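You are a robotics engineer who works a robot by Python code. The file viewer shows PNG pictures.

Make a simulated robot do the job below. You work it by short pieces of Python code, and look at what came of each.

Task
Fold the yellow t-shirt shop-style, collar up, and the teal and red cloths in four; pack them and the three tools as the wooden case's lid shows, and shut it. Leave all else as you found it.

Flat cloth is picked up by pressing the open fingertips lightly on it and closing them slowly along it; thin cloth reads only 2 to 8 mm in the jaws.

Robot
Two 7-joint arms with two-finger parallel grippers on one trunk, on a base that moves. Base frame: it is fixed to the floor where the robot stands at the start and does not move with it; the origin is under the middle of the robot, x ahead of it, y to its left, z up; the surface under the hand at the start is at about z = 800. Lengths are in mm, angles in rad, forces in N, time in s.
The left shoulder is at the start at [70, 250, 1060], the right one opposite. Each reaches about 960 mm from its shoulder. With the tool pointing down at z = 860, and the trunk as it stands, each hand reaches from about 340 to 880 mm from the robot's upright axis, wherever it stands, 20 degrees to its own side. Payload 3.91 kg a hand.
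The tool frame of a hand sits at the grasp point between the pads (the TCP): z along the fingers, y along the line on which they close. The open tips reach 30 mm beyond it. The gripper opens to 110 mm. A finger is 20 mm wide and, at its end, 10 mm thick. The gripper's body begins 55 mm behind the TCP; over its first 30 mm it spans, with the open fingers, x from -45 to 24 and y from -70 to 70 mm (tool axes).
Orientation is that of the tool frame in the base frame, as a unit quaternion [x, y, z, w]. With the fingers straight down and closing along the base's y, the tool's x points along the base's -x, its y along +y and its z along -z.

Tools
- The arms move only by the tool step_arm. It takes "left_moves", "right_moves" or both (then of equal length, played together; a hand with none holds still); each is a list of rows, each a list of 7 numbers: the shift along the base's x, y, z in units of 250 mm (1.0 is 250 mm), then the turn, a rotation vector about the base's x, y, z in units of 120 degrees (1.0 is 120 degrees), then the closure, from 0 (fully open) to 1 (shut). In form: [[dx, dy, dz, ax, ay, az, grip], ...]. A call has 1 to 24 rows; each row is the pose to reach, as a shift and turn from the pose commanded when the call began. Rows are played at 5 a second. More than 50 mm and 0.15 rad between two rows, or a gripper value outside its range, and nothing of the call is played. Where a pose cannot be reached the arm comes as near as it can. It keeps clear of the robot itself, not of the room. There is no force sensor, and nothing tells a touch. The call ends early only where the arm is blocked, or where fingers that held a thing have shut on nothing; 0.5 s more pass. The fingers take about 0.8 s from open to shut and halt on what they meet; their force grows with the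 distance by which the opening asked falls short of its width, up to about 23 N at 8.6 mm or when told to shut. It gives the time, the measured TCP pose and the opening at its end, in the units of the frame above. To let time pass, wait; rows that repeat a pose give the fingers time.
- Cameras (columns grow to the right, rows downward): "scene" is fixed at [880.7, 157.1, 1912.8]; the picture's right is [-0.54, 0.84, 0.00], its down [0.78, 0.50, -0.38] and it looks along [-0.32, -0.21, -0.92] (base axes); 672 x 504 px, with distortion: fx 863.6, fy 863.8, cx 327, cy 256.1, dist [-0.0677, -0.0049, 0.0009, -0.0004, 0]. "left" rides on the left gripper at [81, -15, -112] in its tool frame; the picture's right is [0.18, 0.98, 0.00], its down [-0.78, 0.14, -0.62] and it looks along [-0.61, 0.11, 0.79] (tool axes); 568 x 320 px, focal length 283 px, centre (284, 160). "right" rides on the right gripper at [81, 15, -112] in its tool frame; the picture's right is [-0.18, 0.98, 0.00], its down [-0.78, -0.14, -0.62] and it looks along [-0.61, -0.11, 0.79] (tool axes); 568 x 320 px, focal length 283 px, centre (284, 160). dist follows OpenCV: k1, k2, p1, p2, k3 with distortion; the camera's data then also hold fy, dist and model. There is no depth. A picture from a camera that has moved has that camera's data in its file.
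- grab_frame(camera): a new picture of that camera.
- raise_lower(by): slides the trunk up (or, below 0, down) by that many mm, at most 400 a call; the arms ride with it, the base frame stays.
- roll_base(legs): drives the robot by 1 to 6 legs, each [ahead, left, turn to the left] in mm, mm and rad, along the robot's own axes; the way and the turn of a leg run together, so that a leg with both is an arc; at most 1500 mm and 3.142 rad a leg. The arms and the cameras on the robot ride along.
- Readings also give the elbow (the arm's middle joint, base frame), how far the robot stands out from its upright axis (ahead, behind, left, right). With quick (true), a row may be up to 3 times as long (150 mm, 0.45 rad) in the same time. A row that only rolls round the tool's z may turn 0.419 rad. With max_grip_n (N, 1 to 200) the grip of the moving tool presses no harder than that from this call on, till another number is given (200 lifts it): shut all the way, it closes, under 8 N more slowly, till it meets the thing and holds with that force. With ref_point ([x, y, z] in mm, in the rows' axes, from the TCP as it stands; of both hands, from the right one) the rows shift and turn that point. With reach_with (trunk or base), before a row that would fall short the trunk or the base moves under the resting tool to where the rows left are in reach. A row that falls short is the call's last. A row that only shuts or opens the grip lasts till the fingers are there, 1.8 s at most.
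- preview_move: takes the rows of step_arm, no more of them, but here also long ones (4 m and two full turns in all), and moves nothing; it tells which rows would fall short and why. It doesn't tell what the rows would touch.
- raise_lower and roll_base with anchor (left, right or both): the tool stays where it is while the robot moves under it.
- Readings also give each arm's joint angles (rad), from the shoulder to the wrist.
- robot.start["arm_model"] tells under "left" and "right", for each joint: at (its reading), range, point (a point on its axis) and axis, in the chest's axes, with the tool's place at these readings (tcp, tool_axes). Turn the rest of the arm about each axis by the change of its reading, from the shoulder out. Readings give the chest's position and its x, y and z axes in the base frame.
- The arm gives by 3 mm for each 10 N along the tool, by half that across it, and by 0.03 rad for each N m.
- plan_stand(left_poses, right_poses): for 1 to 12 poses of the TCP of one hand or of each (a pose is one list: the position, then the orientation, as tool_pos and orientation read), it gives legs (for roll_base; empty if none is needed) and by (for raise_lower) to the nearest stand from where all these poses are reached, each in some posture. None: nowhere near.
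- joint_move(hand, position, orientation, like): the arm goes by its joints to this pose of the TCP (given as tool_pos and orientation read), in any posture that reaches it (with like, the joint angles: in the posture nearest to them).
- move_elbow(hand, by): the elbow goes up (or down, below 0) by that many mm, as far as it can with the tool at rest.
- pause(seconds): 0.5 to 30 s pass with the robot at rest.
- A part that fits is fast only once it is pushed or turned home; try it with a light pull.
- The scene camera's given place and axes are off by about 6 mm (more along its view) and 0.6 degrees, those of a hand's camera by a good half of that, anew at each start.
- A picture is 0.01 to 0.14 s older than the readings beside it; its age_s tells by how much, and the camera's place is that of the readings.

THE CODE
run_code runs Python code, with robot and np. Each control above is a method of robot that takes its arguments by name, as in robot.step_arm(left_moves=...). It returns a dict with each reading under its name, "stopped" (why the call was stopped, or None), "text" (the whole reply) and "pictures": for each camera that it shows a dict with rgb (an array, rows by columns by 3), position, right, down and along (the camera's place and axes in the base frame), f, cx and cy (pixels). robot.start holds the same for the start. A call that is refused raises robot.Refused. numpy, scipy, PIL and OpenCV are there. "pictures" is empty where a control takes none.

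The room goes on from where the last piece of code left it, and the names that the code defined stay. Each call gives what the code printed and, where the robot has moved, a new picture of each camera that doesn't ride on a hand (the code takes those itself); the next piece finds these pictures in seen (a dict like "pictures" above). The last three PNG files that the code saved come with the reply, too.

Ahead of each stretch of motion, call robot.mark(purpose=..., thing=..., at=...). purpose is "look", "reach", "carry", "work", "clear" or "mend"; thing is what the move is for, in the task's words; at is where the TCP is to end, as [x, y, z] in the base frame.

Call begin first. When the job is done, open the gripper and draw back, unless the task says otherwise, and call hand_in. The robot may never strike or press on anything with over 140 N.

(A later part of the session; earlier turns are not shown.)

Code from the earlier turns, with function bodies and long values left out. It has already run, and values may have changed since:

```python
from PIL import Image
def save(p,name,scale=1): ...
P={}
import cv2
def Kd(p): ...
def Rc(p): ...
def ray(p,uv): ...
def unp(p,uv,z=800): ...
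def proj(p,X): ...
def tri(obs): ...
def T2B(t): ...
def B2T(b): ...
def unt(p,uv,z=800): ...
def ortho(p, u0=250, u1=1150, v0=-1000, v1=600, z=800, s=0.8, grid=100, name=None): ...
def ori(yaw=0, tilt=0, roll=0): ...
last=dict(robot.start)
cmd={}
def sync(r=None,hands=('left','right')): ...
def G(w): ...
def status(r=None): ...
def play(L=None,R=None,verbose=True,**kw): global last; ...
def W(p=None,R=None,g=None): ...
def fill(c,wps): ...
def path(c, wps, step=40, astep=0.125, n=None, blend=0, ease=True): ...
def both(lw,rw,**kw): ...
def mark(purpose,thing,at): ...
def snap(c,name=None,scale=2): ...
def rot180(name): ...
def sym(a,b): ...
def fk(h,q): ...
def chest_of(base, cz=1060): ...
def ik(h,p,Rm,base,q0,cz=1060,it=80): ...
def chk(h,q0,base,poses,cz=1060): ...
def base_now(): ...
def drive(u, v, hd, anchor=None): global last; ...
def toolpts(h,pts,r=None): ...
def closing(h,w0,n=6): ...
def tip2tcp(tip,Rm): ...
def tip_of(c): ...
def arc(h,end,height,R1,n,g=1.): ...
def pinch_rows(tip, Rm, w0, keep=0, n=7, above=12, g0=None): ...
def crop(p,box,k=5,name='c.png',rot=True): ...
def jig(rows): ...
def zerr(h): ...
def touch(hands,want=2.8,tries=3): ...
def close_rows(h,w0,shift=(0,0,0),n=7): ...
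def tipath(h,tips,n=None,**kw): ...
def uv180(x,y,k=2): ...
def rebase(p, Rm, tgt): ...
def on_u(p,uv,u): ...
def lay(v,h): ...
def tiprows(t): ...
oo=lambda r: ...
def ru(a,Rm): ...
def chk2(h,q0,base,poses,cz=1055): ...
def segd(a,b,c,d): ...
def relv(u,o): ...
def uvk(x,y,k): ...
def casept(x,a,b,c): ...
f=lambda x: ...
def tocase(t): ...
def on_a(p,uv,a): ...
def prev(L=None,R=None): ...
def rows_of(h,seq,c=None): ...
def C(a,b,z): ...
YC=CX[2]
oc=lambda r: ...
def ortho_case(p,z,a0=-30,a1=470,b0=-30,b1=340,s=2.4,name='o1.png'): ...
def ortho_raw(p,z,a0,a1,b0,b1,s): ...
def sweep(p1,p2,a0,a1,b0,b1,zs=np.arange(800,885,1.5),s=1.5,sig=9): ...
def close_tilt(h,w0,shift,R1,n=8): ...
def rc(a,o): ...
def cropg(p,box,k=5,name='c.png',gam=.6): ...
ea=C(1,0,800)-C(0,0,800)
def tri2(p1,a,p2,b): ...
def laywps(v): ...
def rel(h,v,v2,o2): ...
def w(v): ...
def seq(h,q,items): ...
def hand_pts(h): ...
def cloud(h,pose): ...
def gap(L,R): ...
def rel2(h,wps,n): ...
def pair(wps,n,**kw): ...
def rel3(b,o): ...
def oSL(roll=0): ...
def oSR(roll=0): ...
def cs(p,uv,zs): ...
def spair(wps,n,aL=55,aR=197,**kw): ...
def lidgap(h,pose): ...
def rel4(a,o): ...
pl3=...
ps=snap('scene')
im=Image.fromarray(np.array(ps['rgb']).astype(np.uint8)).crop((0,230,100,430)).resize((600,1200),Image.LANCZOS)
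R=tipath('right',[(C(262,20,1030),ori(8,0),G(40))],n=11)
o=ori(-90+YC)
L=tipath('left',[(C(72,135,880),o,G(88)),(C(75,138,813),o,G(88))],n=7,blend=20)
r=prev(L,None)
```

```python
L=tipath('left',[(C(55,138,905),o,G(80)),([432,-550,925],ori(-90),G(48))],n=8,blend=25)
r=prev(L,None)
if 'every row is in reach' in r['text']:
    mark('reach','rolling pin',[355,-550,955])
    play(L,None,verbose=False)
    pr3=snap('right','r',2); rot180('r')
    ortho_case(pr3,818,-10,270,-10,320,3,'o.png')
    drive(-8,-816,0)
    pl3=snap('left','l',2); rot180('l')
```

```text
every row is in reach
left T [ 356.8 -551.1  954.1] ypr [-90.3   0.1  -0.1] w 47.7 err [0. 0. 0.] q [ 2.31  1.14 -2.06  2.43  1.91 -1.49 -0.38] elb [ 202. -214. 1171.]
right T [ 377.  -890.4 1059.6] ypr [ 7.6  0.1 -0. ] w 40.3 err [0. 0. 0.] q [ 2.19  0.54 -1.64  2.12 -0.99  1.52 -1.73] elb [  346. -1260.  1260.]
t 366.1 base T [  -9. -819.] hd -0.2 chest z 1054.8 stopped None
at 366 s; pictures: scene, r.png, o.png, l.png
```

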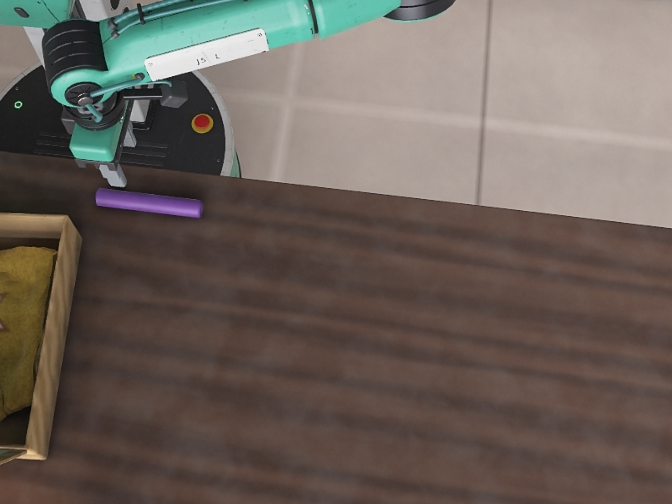

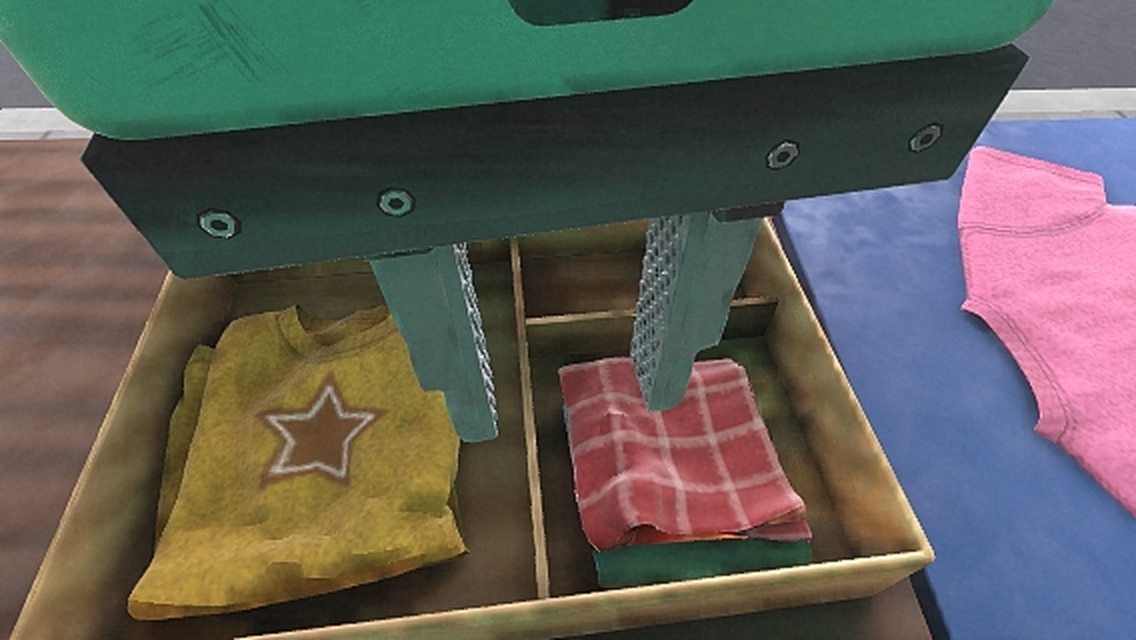

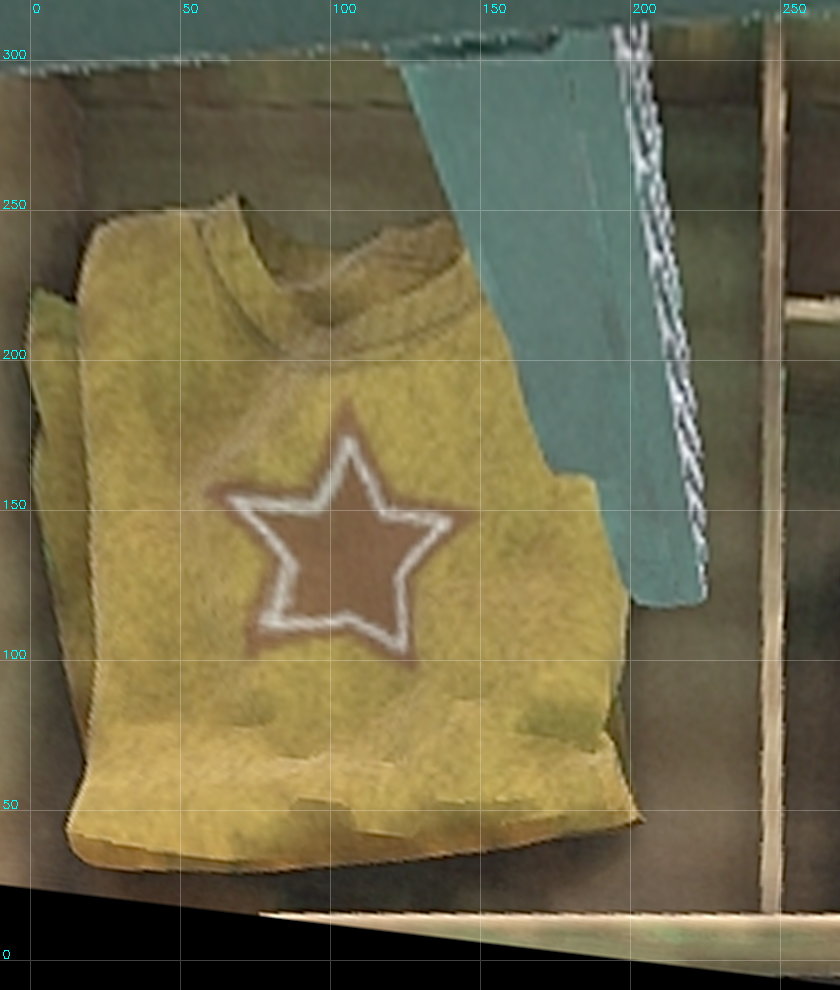

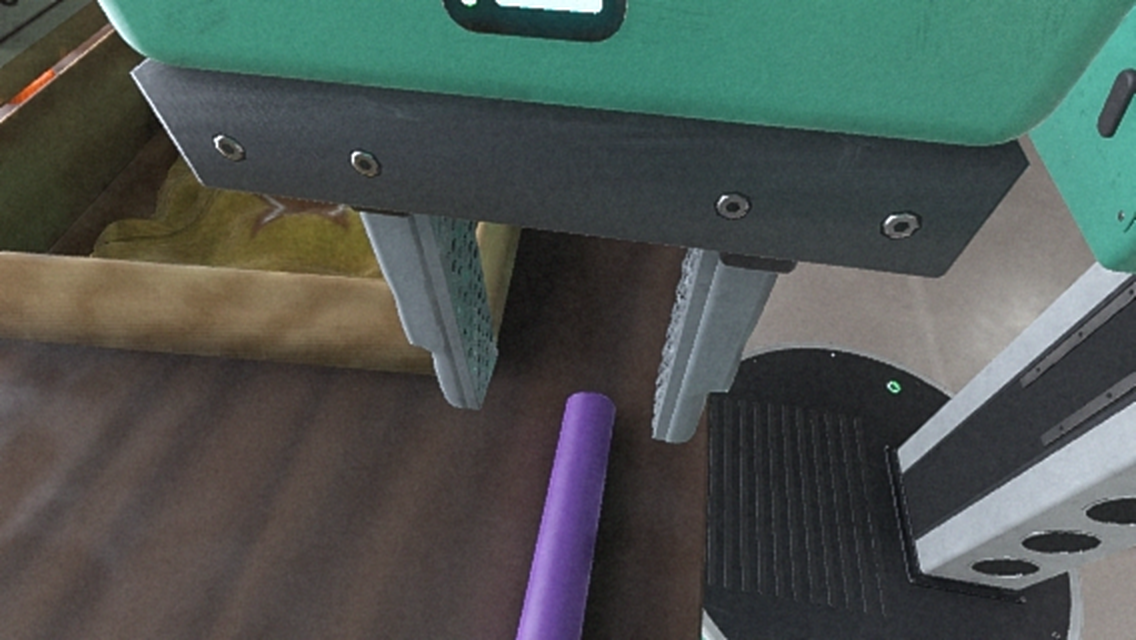

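```python
ps=snap('scene')
for uv in [(566,402),(615,406),(591,393),(519,630),(584,630)]: print(uv,np.round(unt(pl3,uv180(*uv,2),813),1))
for uv in [(96,197),(202,209),(150,195),(149,212)]: print(uv,np.round(unt(ps,uv,813),1))
# lid plane rectification from stored pictures
def lidview(p,s=2.2):
    aa=np.arange(-20,465,1/s);hh=np.arange(340,-10,-1/s);al=np.radians(15)
    A,H=np.meshgrid(aa,hh)
    o_=C(0,0,800);e1=C(1,0,800)-o_;e2=C(0,1,800)-o_
    Gd=o_+A[...,None]*e1+(308+H*np.sin(al))[...,None]*e2+(78+H*np.cos(al))[...,None]*np.array([0,0,1.])
    m=proj(p,T2B(Gd)).astype(np.float32)
    return cv2.remap(np.array(p['rgb']).astype(np.uint8),m[...,0],m[...,1],cv2.INTER_CUBIC)
ks=['r1','r2','r3','r4','r5','r6','r7','r8','l1','l2','l3','l4']
ims=[lidview(P[k],0.8) for k in ks]
Image.fromarray(np.vstack([np.hstack(ims[i:i+4]) for i in (0,4,8)])).save('o.png')
```

```text
(566, 402) [ 368.1 -612.8  813. ]
(615, 406) [ 343.2 -614.8  813. ]
(591, 393) [ 356.3 -620.2  813. ]
(519, 630) [ 368.6 -508.   813. ]
(584, 630) [ 343.2 -512.5  813. ]
(96, 197) [ 363.9 -635.7  813. ]
(202, 209) [ 363.3 -481.7  813. ]
(150, 195) [ 351.  -559.5  813. ]
(149, 212) [ 377.4 -555.3  813. ]
at 366 s; pictures: o.png
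```

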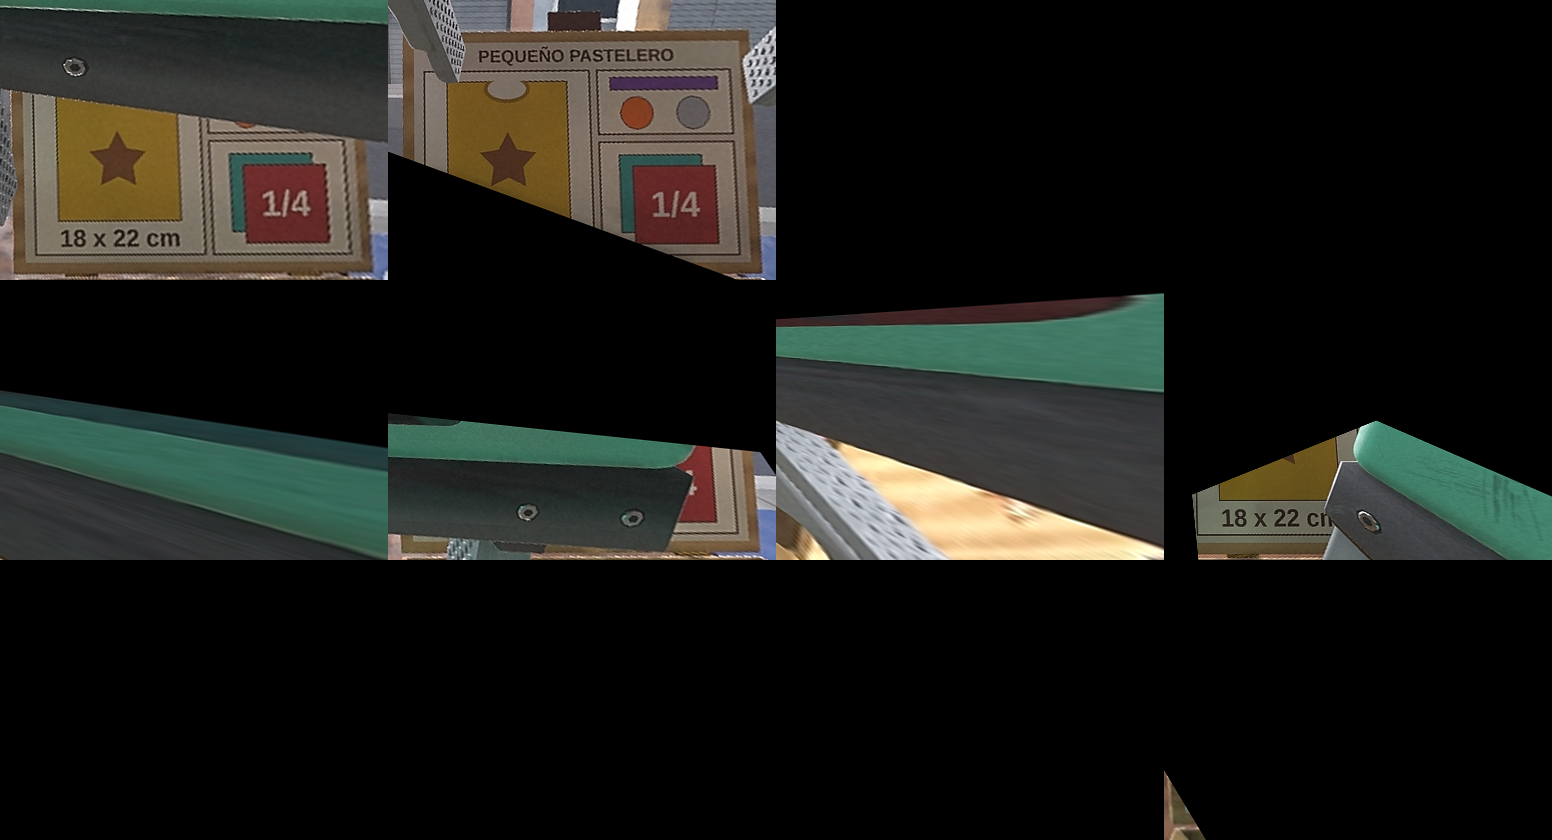

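```python
o=ori(-90)
L=tipath('left',[([356,-540,850],o,G(46)),([356,-540,803.5],o,G(46))],n=5)
L+=[(L[-1][0]+[0,0,-.3],o,1.)]
r=prev(L,None)
if 'every row is in reach' in r['text']:
    mark('reach','rolling pin',L[-1][0])
    play(L,None)
    pl3=snap('left','l',2); rot180('l')
```

```text
every row is in reach
left T [ 355.5 -539.8  833.8] ypr [-90.   -0.   -0.2] w 24.0 err [-0.5  0.2  0.6] q [ 2.01  1.18 -2.17  2.46  1.52 -1.33 -0.33] elb [ 218. -208. 1116.]
right T [ 376.3 -890.4 1059.7] ypr [ 7.6  0.1 -0. ] w 40.3 err [-0.7 -0.   0.1] q [ 2.19  0.54 -1.64  2.12 -0.99  1.52 -1.73] elb [  346. -1260.  1260.]
t 368.2 base T [  -9. -819.] hd -0.2 chest z 1054.9 stopped None
at 368 s; pictures: scene, l.png
```

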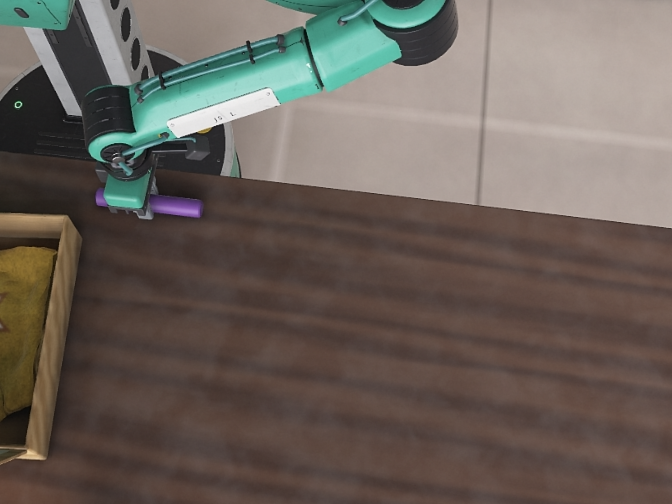

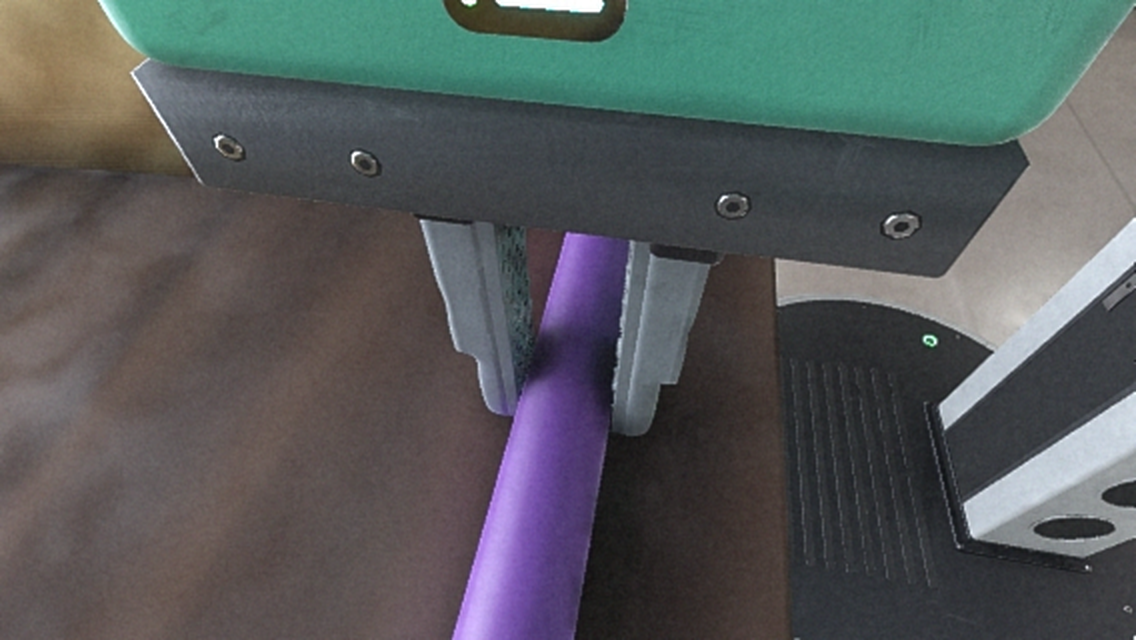

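```python
def pinpose(a,b,z,roll,g=1.):
    o=ori(-90+YC,0,roll); return (C(a,b,z)-B2T(o.apply([0,0,20.5])),o,g)
L=path('left',[W([365,-540,925],ori(-90)),W([520,-680,975],ori(-90+YC,0,8)),pinpose(330,215,935,18),pinpose(347,245,885,20)],n=17,blend=45)
print(gap(L,[cmd['right']]),[lidgap('left',x) for x in L])
r=prev(L,None)
if 'every row is in reach' in r['text'] and min(gap(L,[cmd['right']]))>15:
    mark('carry','rolling pin',pinpose(347,265,822,20)[0])
    play(L,None)
    pl3=snap('left','l',2); rot180('l'); pr3=snap('right','r',2); rot180('r')
```

```text
[227, 224, 210, 184, 155, 128, 109, 84, 65, 62, 59, 55, 60, 71, 88, 108, 116] [999, 999, 999, 268, 244, 221, 199, 180, 164, 151, 138, 125, 109, 94, 75, 50, 36]
every row is in reach
left T [ 676.6 -957.1  904.9] ypr [-85.4   0.   20.1] w 23.8 err [-0.7  0.3  0.6] q [ 1.87 -0.12 -1.95  1.13  1.67 -1.23 -0.25] elb [ 440. -639. 1162.]
right T [ 376.5 -892.1 1059.7] ypr [7.6 0.1 0.1] w 40.3 err [-0.5 -1.7  0.1] q [ 2.2   0.54 -1.64  2.13 -0.98  1.52 -1.73] elb [  345. -1261.  1260.]
t 372.7 base T [  -9. -819.] hd -0.2 chest z 1053.9 stopped None
at 373 s; pictures: scene, l.png, r.png
```

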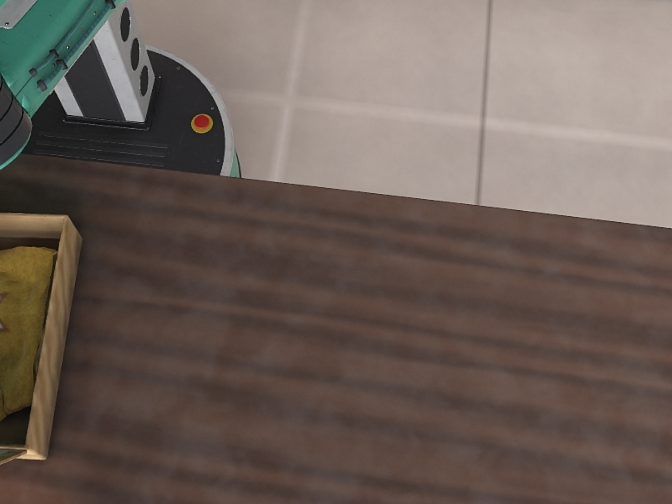

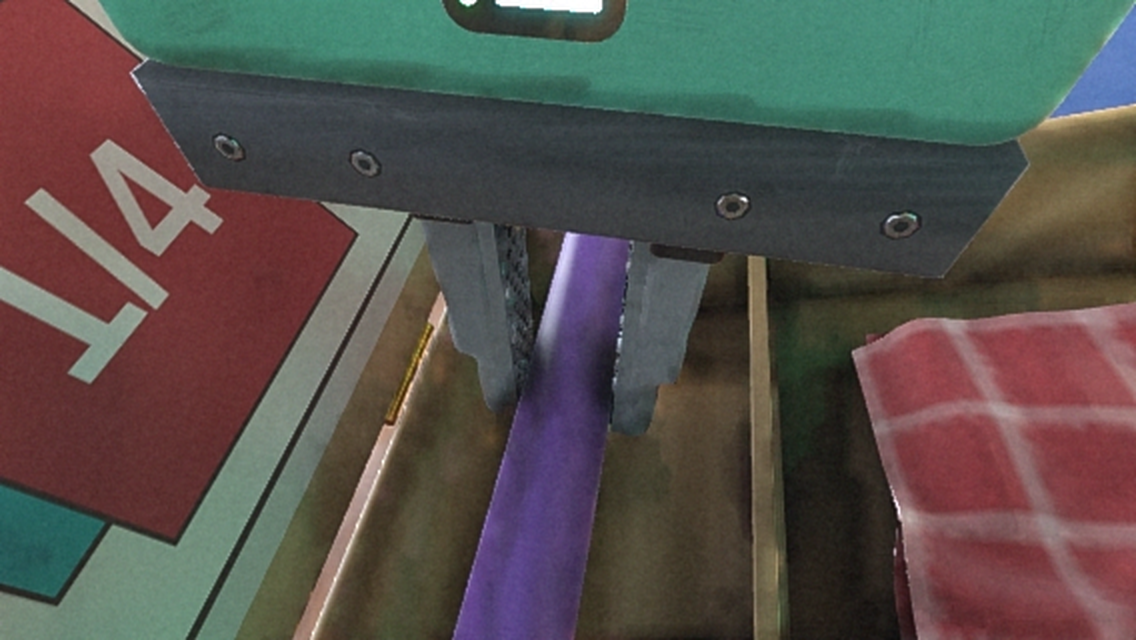

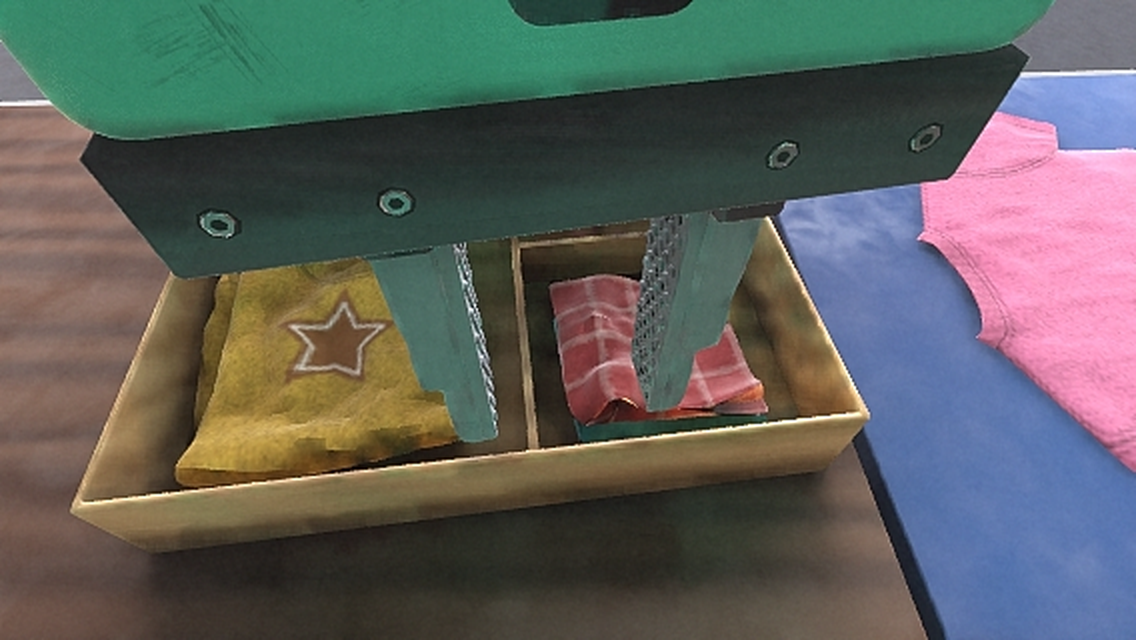

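```python
print('back rim',[cs(pl3,uv,(875,)) for uv in [(316,635),(444,305),(294,635)]])
print('div',[cs(pl3,uv,(845,)) for uv in [(757,635),(778,635),(749,265)]])
print('right foot',[cs(pl3,uv,(806,)) for uv in [(800,300),(720,312),(900,284)]])
print('hinge',[cs(pl3,uv,(877,)) for uv in [(388,421),(430,326)]])
# lid-plane check: red square lower corners seen here and in r1
for uv in [(177,543),(356,235)]:
    r_=B2T(ray(pl3,np.array(uv180(*uv,2)))[0]);p0=B2T(pl3['position'])
    c0_=tocase(p0);c1=tocase(p0+r_*100)-c0_
    t=(308+(c0_[2]-78)*.268-c0_[1])/(c1[1]-c1[2]*.268);print(np.round(c0_+t*c1))
print([lidgap('left',pinpose(347,b,822,20)) for b in (262,266,270)])
```

```text
back rim [[(280, 304)], [(391, 306)], [(279, 311)]]
div [[(299, 200)], [(299, 195)], [(424, 200)]]
right foot [[(438, 183)], [(435, 216)], [(442, 145)]]
hinge [[(341, 308)], [(379, 307)]]
[289. 318. 114.]
[389. 318. 114.]
[14, 10, 6]
at 373 s; pictures: none, as the robot has not moved
```

```python
L=path('left',[pinpose(347,262,845,20),pinpose(347,269,822.5,20)],n=5)
play(L,None,verbose=False); print('zerr',zerr('left'),np.round(B2T(np.array(last['left_tool_pos']))-cmd['left'][0],1))
mark('clear','rolling pin',pinpose(340,230,930,18)[0])
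L=[pinpose(347,269,823.6,20,G(27)),pinpose(347,268,825,20,G(33)),pinpose(347,265,833,20,G(35)),pinpose(347,258,852,20,G(36))]
L+=path(L[-1],[pinpose(340,228,925,15,G(40))],n=3)
play(L,None)
pl3=snap('left','l',2); rot180('l')
ortho_case(pl3,818,230,460,170,330,4,'o.png')
```

```text
zerr 0.7363012738888983 [-1.   1.1  0.7]
left T [ 660.7 -951.4  945.4] ypr [-85.5   0.   15.1] w 39.0 err [-0.8  0.2  0.6] q [ 1.9  -0.09 -1.88  1.13  1.76 -1.33 -0.3 ] elb [ 438. -628. 1179.]
right T [ 376.5 -892.1 1059.6] ypr [7.6 0.1 0.1] w 40.3 err [-0.5 -1.8  0. ] q [ 2.19  0.54 -1.64  2.13 -0.99  1.52 -1.73] elb [  346. -1261.  1261.]
t 376.1 base T [  -9. -819.] hd -0.2 chest z 1055.3 stopped None
at 376 s; pictures: scene, l.png, o.png
```

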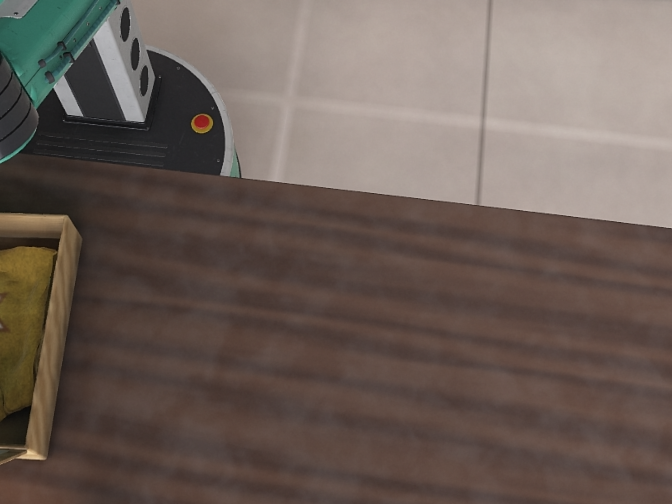

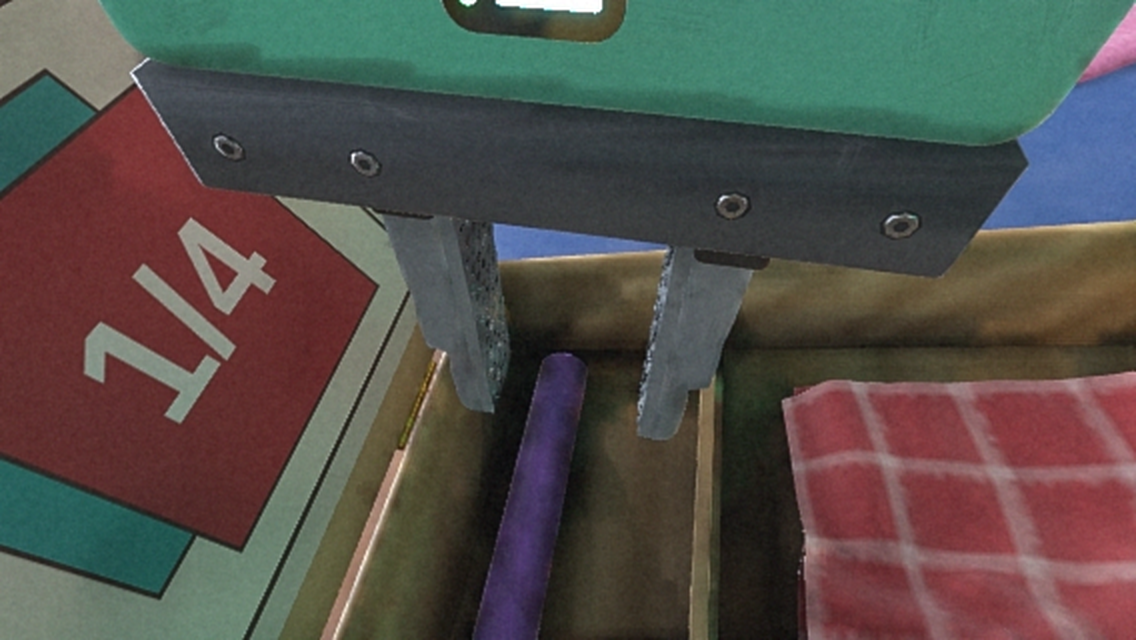

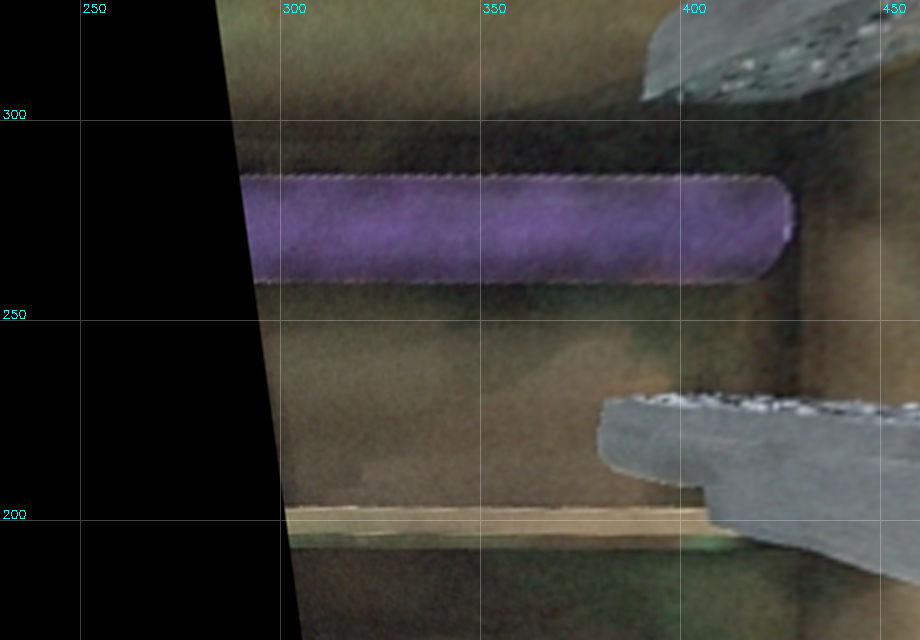

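```python
print(last['stands out'], last['trunk travel left (down, up)'])
print(robot.start['arm_model']['left']['range'])
print(np.round([C(0,308,878),C(0,390,1170),C(445,390,1170)]))
for k in ('r3','r4','r6','r7','r8','l4','l5','r5b'):
    p=P[k];X=T2B(np.array([895,-846,830.]));d=X-p['position']
    print(k,np.round(B2T(p['position'])),np.round(proj(p,X)),round(float(d@p['along'])))
```

```text
[710.0, 290.0, 310.0, 510.0] [-490.0, 450.0]
[[-1.15192, 2.96706], [-0.40143, 2.56563], [-2.56563, 2.56563], [0.03491, 2.51327], [-2.86234, 2.86234], [-2.00713, 2.00713], [-3.00197, 3.00197]]
[[  720.  -606.   878.]
 [  802.  -600.  1170.]
 [  836. -1043.  1170.]]
r3 [ 370.   71. 1016.] [581. 388.] 648
r4 [ 615.   53. 1012.] [472. 396.] 657
r6 [ 418. -524. 1191.] [181. 250.] 612
r7 [ 869. -239. 1145.] [316. 152.] 680
r8 [ 573. -572. 1141.] [536. 157.] 392
l4 [ 456. -212. 1302.] [-58. 145.] 577
l5 [ 526. -938.  949.] [284. 358.] 327
r5b [ 447. -896.  949.] [369. 375.] 362
at 376 s; pictures: none, as the robot has not moved
```

```python
O_=C(0,0,800);E1=C(1,0,800)-O_;E2=C(0,1,800)-O_
def tocaseN(Pn): 
    d=np.atleast_2d(Pn)-O_; return np.stack([d@E1,d@E2,d[:,2]+800],1)
def boxd(q,lo,hi):
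    d=np.maximum(np.maximum(lo-q,q-hi),0);o=np.linalg.norm(d,axis=1)
    ins=np.minimum(q-lo,hi-q).min(1); return np.where(o>0,o,-ins)
def lid_d(Pn,ang=105):
    c=tocaseN(Pn);al=np.radians(ang-90);db=c[:,1]-309;dz=c[:,2]-878
    q=np.stack([c[:,0],db*np.sin(al)+dz*np.cos(al),db*np.cos(al)-dz*np.sin(al)],1)
    return np.minimum(boxd(q,np.array([0,0,0]),np.array([445,308,12])),boxd(q,np.array([185,300,-5]),np.array([260,333,20])))
def case_d(Pn): return boxd(tocaseN(Pn),np.array([0,0,800]),np.array([445,308,875]))
def armpts(h,q,base,cz):
    c,Rb=chest_of(base,cz);pts=fk(h,q)[2];S,E,Wr=[B2T(c+Rb@pts[i]) for i in (1,3,5)]
    t=np.linspace(0,1,12)[:,None]
    return np.vstack([S+(E-S)*t,E+(Wr-E)*t]),np.r_[np.full(12,66.),np.linspace(66,48,12)[:11],58.]
def clear(h,q,pose,base,cz,ang=105):
    A,r_=armpts(h,q,base,cz);Hc=cloud(h,pose)
    return dict(lid=min((lid_d(A,ang)-r_).min(),lid_d(Hc,ang).min()),win=min((988-A[:,0]-r_).min(),(988-Hc[:,0]).min()),tab=min((A[:,2]-r_-800).min(),999),case=(case_d(A)-r_).min())
def gpose(pt,o,dep=18): return (np.array(pt,float)-B2T(o.apply([0,0,dep])),o,1.)
qL=np.array(last['left_joint angles'])
res=[]
for base in [(165,-450,-50),(165,-500,-50),(170,-400,-70),(170,-450,-70),(170,-350,-70),(175,-330,-85),(175,-380,-85)]:
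    q1,e,a,el=ik('left',np.array([822,-500,880.]),ori(-90),base,np.array([1.75,1.0,-1.5,2.0,1.35,-1.7,0.]),1055)
    for tilt in (25,32,40,48):
        for yaw in (-90,-100,-110):
            ps_=gpose([895,-846,838],ori(yaw,tilt))
            q,e,a,el=ik('left',ps_[0],ps_[1],base,q1,1055)
            cl=clear('left',q,ps_,base,1055)
            res.append((min(cl['lid'],cl['win']),base,tilt,yaw,round(e),{k:int(v) for k,v in cl.items()},el.round(0),q.round(2)))
for t_ in (25,32,40,48):
    for x in sorted([r_ for r_ in res if r_[2]==t_ and r_[4]<2],key=lambda x:-x[0])[:5]: print(x[1:])
```

```text
((170, -400, -70), 25, -90, 0, {'lid': 29, 'win': 21, 'tab': 168, 'case': 164}, array([ 830., -394., 1057.]), array([ 1.59,  1.24, -1.67,  1.47,  1.65, -1.06, -0.14]))
((170, -450, -70), 25, -90, 0, {'lid': 28, 'win': 21, 'tab': 168, 'case': 164}, array([ 829., -395., 1060.]), array([ 1.65,  1.36, -1.74,  1.59,  1.65, -1.05, -0.15]))
((170, -350, -70), 25, -90, 0, {'lid': 28, 'win': 21, 'tab': 168, 'case': 160}, array([ 825., -395., 1049.]), array([ 1.54,  1.11, -1.61,  1.33,  1.64, -1.08, -0.15]))
((175, -330, -85), 25, -90, 0, {'lid': 29, 'win': 21, 'tab': 168, 'case': 164}, array([ 831., -394., 1058.]), array([ 1.72,  1.5 , -1.81,  1.47,  1.65, -1.05, -0.14]))
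((175, -380, -85), 25, -90, 0, {'lid': 30, 'win': 21, 'tab': 168, 'case': 161}, array([ 829., -394., 1049.]), array([ 1.8 ,  1.62, -1.86,  1.59,  1.62, -1.08, -0.14]))
((165, -450, -50), 32, -90, 0, {'lid': 27, 'win': 21, 'tab': 156, 'case': 142}, array([ 801., -377., 1025.]), array([ 1.45,  0.84, -1.49,  1.33,  1.63, -1.  , -0.24]))
((165, -500, -50), 32, -90, 0, {'lid': 26, 'win': 21, 'tab': 156, 'case': 145}, array([ 803., -377., 1034.]), array([ 1.48,  0.96, -1.54,  1.46,  1.65, -0.97, -0.24]))
((170, -400, -70), 32, -90, 0, {'lid': 36, 'win': 21, 'tab': 156, 'case': 157}, array([ 830., -373., 1056.]), array([ 1.59,  1.29, -1.7 ,  1.52,  1.66, -0.91, -0.15]))
((170, -450, -70), 32, -90, 0, {'lid': 34, 'win': 21, 'tab': 156, 'case': 157}, array([ 826., -374., 1059.]), array([ 1.66,  1.42, -1.78,  1.63,  1.67, -0.9 , -0.17]))
((170, -350, -70), 32, -90, 0, {'lid': 36, 'win': 21, 'tab': 156, 'case': 157}, array([ 828., -373., 1048.]), array([ 1.53,  1.17, -1.63,  1.39,  1.66, -0.93, -0.16]))
((165, -450, -50), 40, -90, 0, {'lid': 37, 'win': 21, 'tab': 139, 'case': 137}, array([ 801., -354., 1016.]), array([ 1.41,  0.89, -1.48,  1.39,  1.65, -0.84, -0.27]))
((165, -500, -50), 40, -90, 0, {'lid': 36, 'win': 21, 'tab': 139, 'case': 140}, array([ 801., -355., 1028.]), array([ 1.44,  1.02, -1.54,  1.51,  1.69, -0.81, -0.28]))
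((170, -400, -70), 40, -90, 0, {'lid': 44, 'win': 21, 'tab': 139, 'case': 148}, array([ 829., -352., 1054.]), array([ 1.59,  1.35, -1.75,  1.57,  1.7 , -0.73, -0.19]))
((170, -450, -70), 40, -90, 0, {'lid': 41, 'win': 21, 'tab': 139, 'case': 148}, array([ 823., -354., 1057.]), array([ 1.68,  1.47, -1.84,  1.67,  1.71, -0.72, -0.22]))
((170, -350, -70), 40, -90, 0, {'lid': 45, 'win': 21, 'tab': 139, 'case': 148}, array([ 830., -351., 1046.]), array([ 1.51,  1.22, -1.65,  1.45,  1.69, -0.75, -0.18]))
((165, -450, -50), 48, -90, 0, {'lid': 48, 'win': 21, 'tab': 119, 'case': 130}, array([ 800., -334., 1007.]), array([ 1.37,  0.94, -1.47,  1.43,  1.7 , -0.68, -0.33]))
((165, -500, -50), 48, -90, 0, {'lid': 45, 'win': 21, 'tab': 119, 'case': 133}, array([ 798., -336., 1021.]), array([ 1.4 ,  1.06, -1.54,  1.54,  1.76, -0.65, -0.36]))
((170, -400, -70), 48, -90, 0, {'lid': 50, 'win': 21, 'tab': 119, 'case': 138}, array([ 827., -335., 1053.]), array([ 1.59,  1.39, -1.79,  1.61,  1.76, -0.54, -0.25]))
((170, -450, -70), 48, -90, 0, {'lid': 49, 'win': 21, 'tab': 119, 'case': 138}, array([ 819., -337., 1055.]), array([ 1.7 ,  1.51, -1.91,  1.7 ,  1.78, -0.54, -0.3 ]))
((170, -350, -70), 48, -90, 0, {'lid': 50, 'win': 21, 'tab': 119, 'case': 138}, array([ 830., -333., 1043.]), array([ 1.49,  1.27, -1.68,  1.49,  1.73, -0.56, -0.23]))
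at 376 s; pictures: none, as the robot has not moved
```

```python
def sim(h,rows,base=None,q=None,ang=105):
    base=base or tuple(base_now());cz=last['chest position'][2];q=np.array(last[h+'_joint angles']) if q is None else q
    out=[]
    for ps_ in rows:
        q,e,a,el=ik(h,ps_[0],ps_[1],base,q,cz);cl=clear(h,q,ps_,base,cz,ang);out.append((int(cl['lid']),int(cl['win']),int(e)))
    print('lid',[x[0] for x in out],'\nwin',min(x[1] for x in out),'err',max(x[2] for x in out),'elb',el.round(0),'q',q.round(2));return q
oS=ori(-25,20)
pre=gpose([822,-517,835],oS,15);ax=B2T(oS.apply([0,0,1.]))
L=path('left',[W([630,-800,990],ori(-65,8,8),G(55)),W([660,-540,975],ori(-35,17),G(70)),W(pre[0]-ax*85,oS,G(72))],n=16,blend=50)
sim('left',L); print(min(gap(L,[cmd['right']])))
r=prev(L,None)
if 'every row is in reach' in r['text']:
    mark('reach','shaker',pre[0])
    play(L,None)
    pl3=snap('left','l',2); rot180('l')
```

```text
lid [66, 69, 72, 75, 74, 69, 62, 54, 48, 54, 66, 65, 54, 32, 19, 27] 
win 145 err 0 elb [ 386. -344. 1134.] q [ 1.83  0.64 -1.94  1.11  1.86 -1.14 -0.02]
105
every row is in reach
left T [ 790.8 -502.2  929.9] ypr [-24.9  19.8   0.1] w 72.0 err [-0.2  0.3  0.9] q [ 1.84  0.65 -1.94  1.11  1.86 -1.14 -0.02] elb [ 381. -346. 1136.]
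right T [ 376.2 -890.7 1059.9] ypr [ 7.6  0.1 -0. ] w 40.3 err [-0.8 -0.3  0.3] q [ 2.2   0.54 -1.64  2.13 -0.98  1.52 -1.73] elb [  346. -1261.  1260.]
t 380.4 base T [  -9. -819.] hd -0.2 chest z 1054.6 stopped None
at 380 s; pictures: scene, l.png
```

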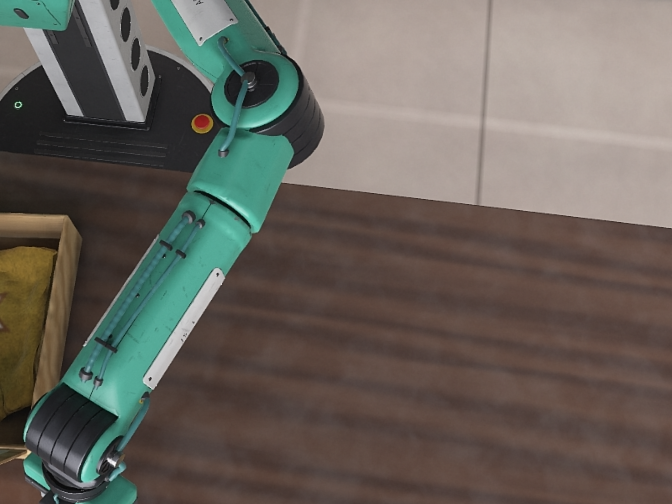

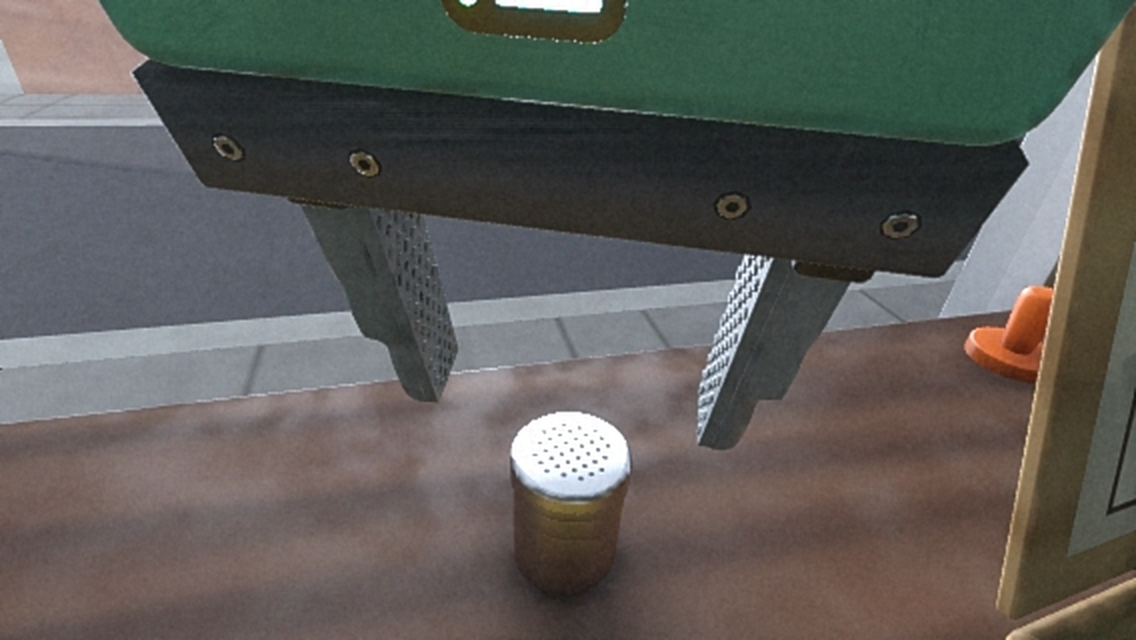

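```python
def U2(p,uv,z): return np.round(unt(p,uv180(uv[0],uv[1],2),z)[:2],1)
print('base',[U2(pl3,uv,800) for uv in [(566,595),(515,558),(616,562)]])
for z in (845,850,855,860,865): print(z,[U2(pl3,uv,z) for uv in [(571,451),(511,455),(631,458),(571,411),(571,495)]])
print('stamp',[U2(pl3,uv,z) for uv,z in [((965,345),803),((1030,382),800),((1022,349),810),((1039,292),845),((1039,292),850),((1039,292),855)]])
crop(pl3,(460,120,560,210),k=9,name='c.png')
```

```text
base [array([ 801.5, -513.9]), array([ 821.7, -497.8]), array([ 810.6, -537.8])]
845 [array([ 832.6, -521.7]), array([ 835.4, -498.4]), array([ 824.1, -543.7]), array([ 855.1, -528. ]), array([ 811.7, -515.9])]
850 [array([ 827.9, -520.1]), array([ 830.7, -497.5]), array([ 819.7, -541.4]), array([ 849.8, -526.2]), array([ 807.7, -514.4])]
855 [array([ 823.3, -518.5]), array([ 825.9, -496.6]), array([ 815.3, -539.1]), array([ 844.4, -524.4]), array([ 803.7, -513. ])]
860 [array([ 818.6, -516.8]), array([ 821.2, -495.6]), array([ 810.9, -536.8]), array([ 839.1, -522.5]), array([ 799.7, -511.5])]
865 [array([ 814. , -515.2]), array([ 816.4, -494.7]), array([ 806.5, -534.5]), array([ 833.7, -520.7]), array([ 795.7, -510.1])]
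stamp [array([ 910.7, -824.4]), array([ 871.5, -836.9]), array([ 891.6, -847.9]), array([ 904.5, -855.3]), array([ 897.7, -843.4]), array([ 890.8, -831.6])]
at 380 s; pictures: c.png
```

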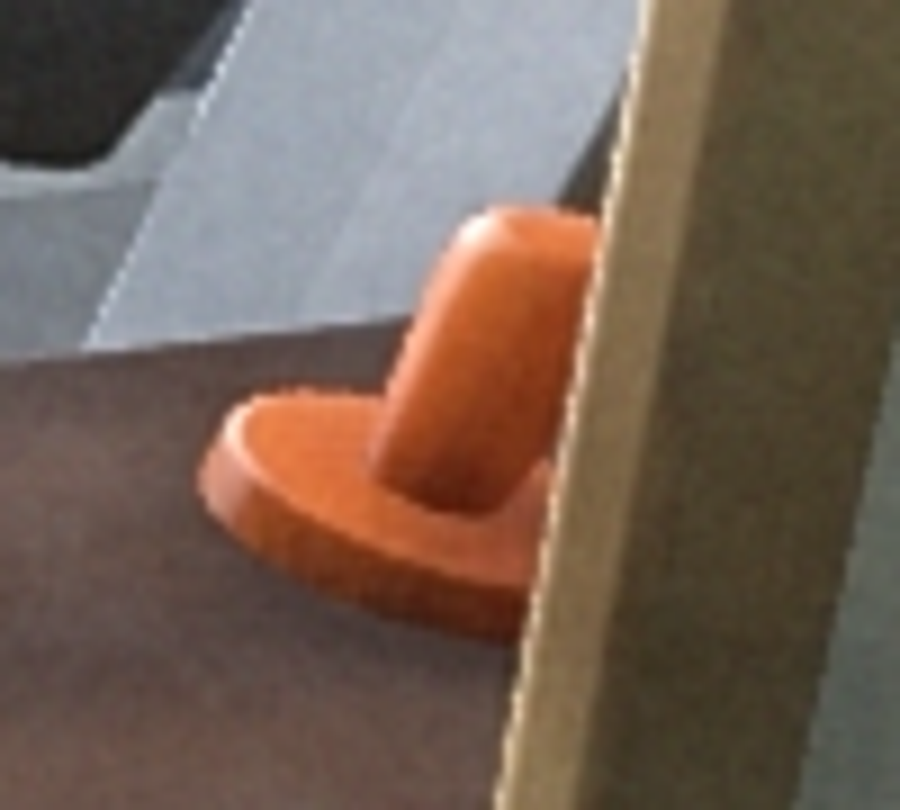

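```python
g0=gpose([821,-518,835],oS,15)
L=path('left',[W(g0[0],oS,G(66))],n=4);L+=[(g0[0]+[0,0,-.2],oS,1.)]
sim('left',L)
play(L,None)
w=last['left_gripper_width']
if 36<w<47:
    oP=ori(YC,20)
    mark('carry','shaker',gpose(C(385,229,841),oP,15)[0])
    L=path('left',[W(g0[0]+[-15,8,50],oS),W([650,-500,965],ori(-20,20)),W([590,-720,975],ori(-5,20)),gpose(C(375,215,945),oP,15),gpose(C(385,228,900),oP,15)],n=20,blend=50)
    sim('left',L); print(gap(L,[cmd['right']]))
    print('shaker-lid',[int(lid_d(x[0]+B2T(x[1].apply([0,0,15.])))[0]-22) for x in L])
    r=prev(L,None)
```

```text
lid [27, 27, 28, 30, 30] 
win 119 err 0 elb [ 411. -372. 1092.] q [ 1.69  0.56 -1.94  0.98  1.85 -1.03 -0.07]
left T [ 816.2 -515.6  850. ] ypr [-25.   19.8  -0.1] w 44.5 err [-0.2  0.3  1.1] q [ 1.7   0.56 -1.94  0.98  1.86 -1.04 -0.07] elb [ 407. -373. 1094.]
right T [ 376.1 -890.8 1059.9] ypr [ 7.6  0.1 -0. ] w 40.3 err [-0.8 -0.4  0.3] q [ 2.2   0.54 -1.64  2.13 -0.98  1.52 -1.73] elb [  346. -1261.  1260.]
t 382.5 base T [  -9. -819.] hd -0.2 chest z 1054.3 stopped None
lid [27, 23, 22, 45, 79, 89, 91, 93, 94, 108, 120, 125, 122, 116, 110, 104, 98, 90, 77, 67] 
win 125 err 0 elb [ 434. -678. 1162.] q [ 1.87 -0.23 -1.96  1.03  1.72 -1.25  1.31]
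[415, 402, 380, 353, 328, 300, 264, 224, 187, 149, 111, 80, 66, 57, 56, 59, 73, 90, 103, 110]
shaker-lid [101, 87, 76, 77, 87, 93, 89, 85, 95, 108, 119, 123, 120, 113, 107, 100, 94, 85, 72, 61]
every row is in reach
at 383 s; pictures: scene
```

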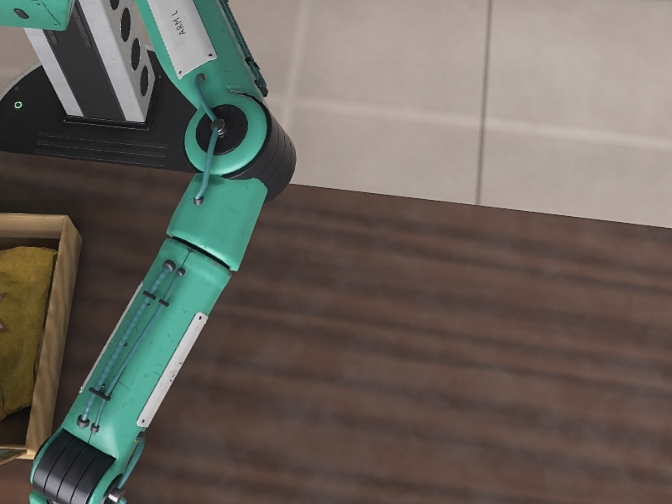

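```python
play(L,None)
pl3=snap('left','l',2); rot180('l')
```

```text
left T [ 664.7 -997.2  914.8] ypr [ 4.3 19.8  0.4] w 44.5 err [-0.5 -0.8  0.7] q [ 1.88 -0.22 -1.96  1.04  1.72 -1.26  1.32] elb [ 431. -677. 1165.]
right T [ 376.3 -891.8 1059.8] ypr [7.6 0.1 0.1] w 40.3 err [-0.7 -1.4  0.2] q [ 2.2   0.54 -1.64  2.13 -0.99  1.52 -1.72] elb [  347. -1260.  1261.]
t 387.0 base T [  -9. -819.] hd -0.2 chest z 1054.7 stopped None
at 387 s; pictures: scene, l.png
```

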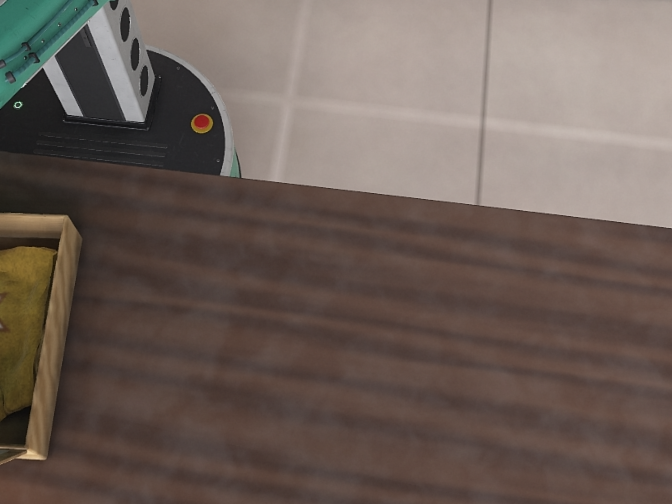

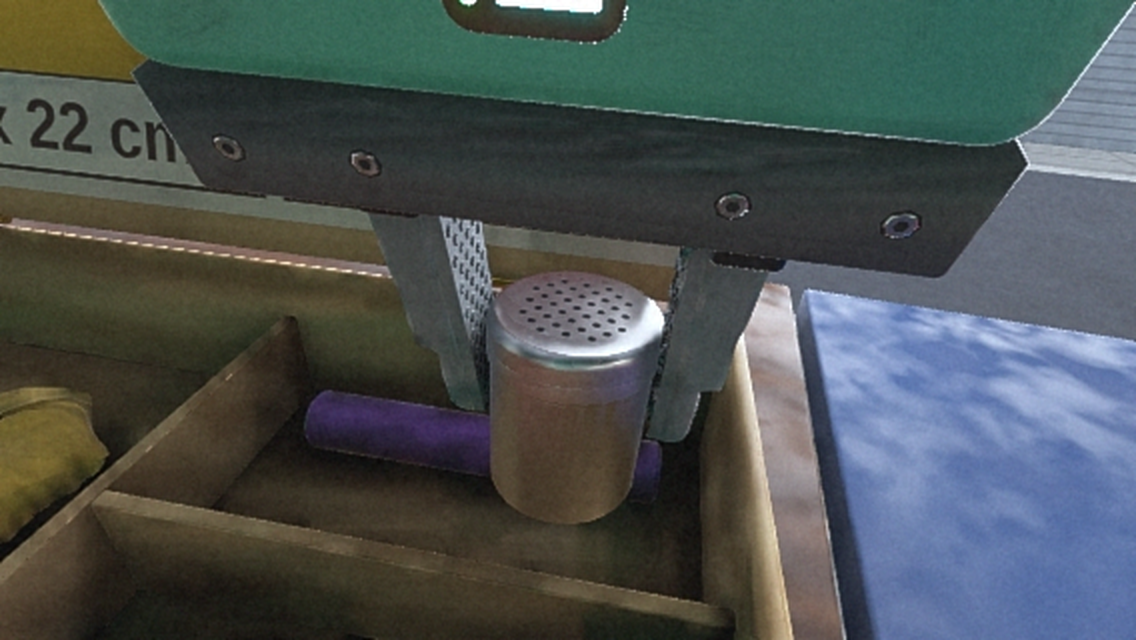

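```python
print('div far edge',[cs(pl3,uv,(845,)) for uv in [(110,492),(730,610),(730,622)]])
print('pin',[cs(pl3,uv,(818.5,)) for uv in [(330,391),(330,451),(480,410),(480,475),(650,441),(650,502)]])
print('right wall',[cs(pl3,uv,(875,)) for uv in [(746,350),(785,630)]],cs(pl3,(699,590),(806,)))
print('shaker top',[cs(pl3,(577,312),(z,)) for z in (920,923)],'bottom near',cs(pl3,(562,522),(865.7,)))
```

```text
div far edge [[(249, 204)], [(439, 204)], [(439, 201)]]
pin [[(269, 292)], [(288, 258)], [(340, 295)], [(351, 258)], [(417, 293)], [(418, 259)]]
right wall [[(445, 288)], [(443, 182)]] [(438, 235)]
shaker top [[(388, 226)], [(389, 221)]] bottom near [(391, 207)]
at 387 s; pictures: none, as the robot has not moved
```

```python
L=path('left',[gpose(C(380,232.5,885),oP,15),gpose(C(380,233,841),oP,15)],n=5)
play(L,None,verbose=False); print('zerr',round(zerr('left'),1))
if zerr('left')<1.2:
    play([gpose(C(380,233,839.5),oP,15)],None,verbose=False); print('zerr',round(zerr('left'),1))
p0=cmd['left'][0]
mark('clear','shaker',p0+[-40,30,130])
L=[(p0+[0,0,1.2],oP,G(54)),(p0+[0,0,3],oP,G(55)),(p0+[-4,0,22],oP,G(55)),(p0+[-12,0,55],oP,G(55))]
L+=path(L[-1],[W(p0+[-45,25,120],oP,G(50))],n=3)
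play(L,None)
pl3=snap('left','l',2); rot180('l')
```

```text
zerr 2.1
left T [ 623.6 -965.2  975.8] ypr [ 4.1 19.9  0.2] w 51.4 err [-1.2  0.9  0.7] q [ 2.01 -0.1  -1.9   1.28  1.76 -1.3   1.4 ] elb [ 422. -629. 1220.]
right T [ 376.3 -892.1 1059.7] ypr [7.6 0.1 0.1] w 40.3 err [-0.7 -1.7  0.1] q [ 2.19  0.54 -1.64  2.13 -0.99  1.52 -1.73] elb [  346. -1261.  1261.]
t 390.9 base T [  -9. -819.] hd -0.2 chest z 1055.3 stopped None
at 391 s; pictures: scene, l.png
```

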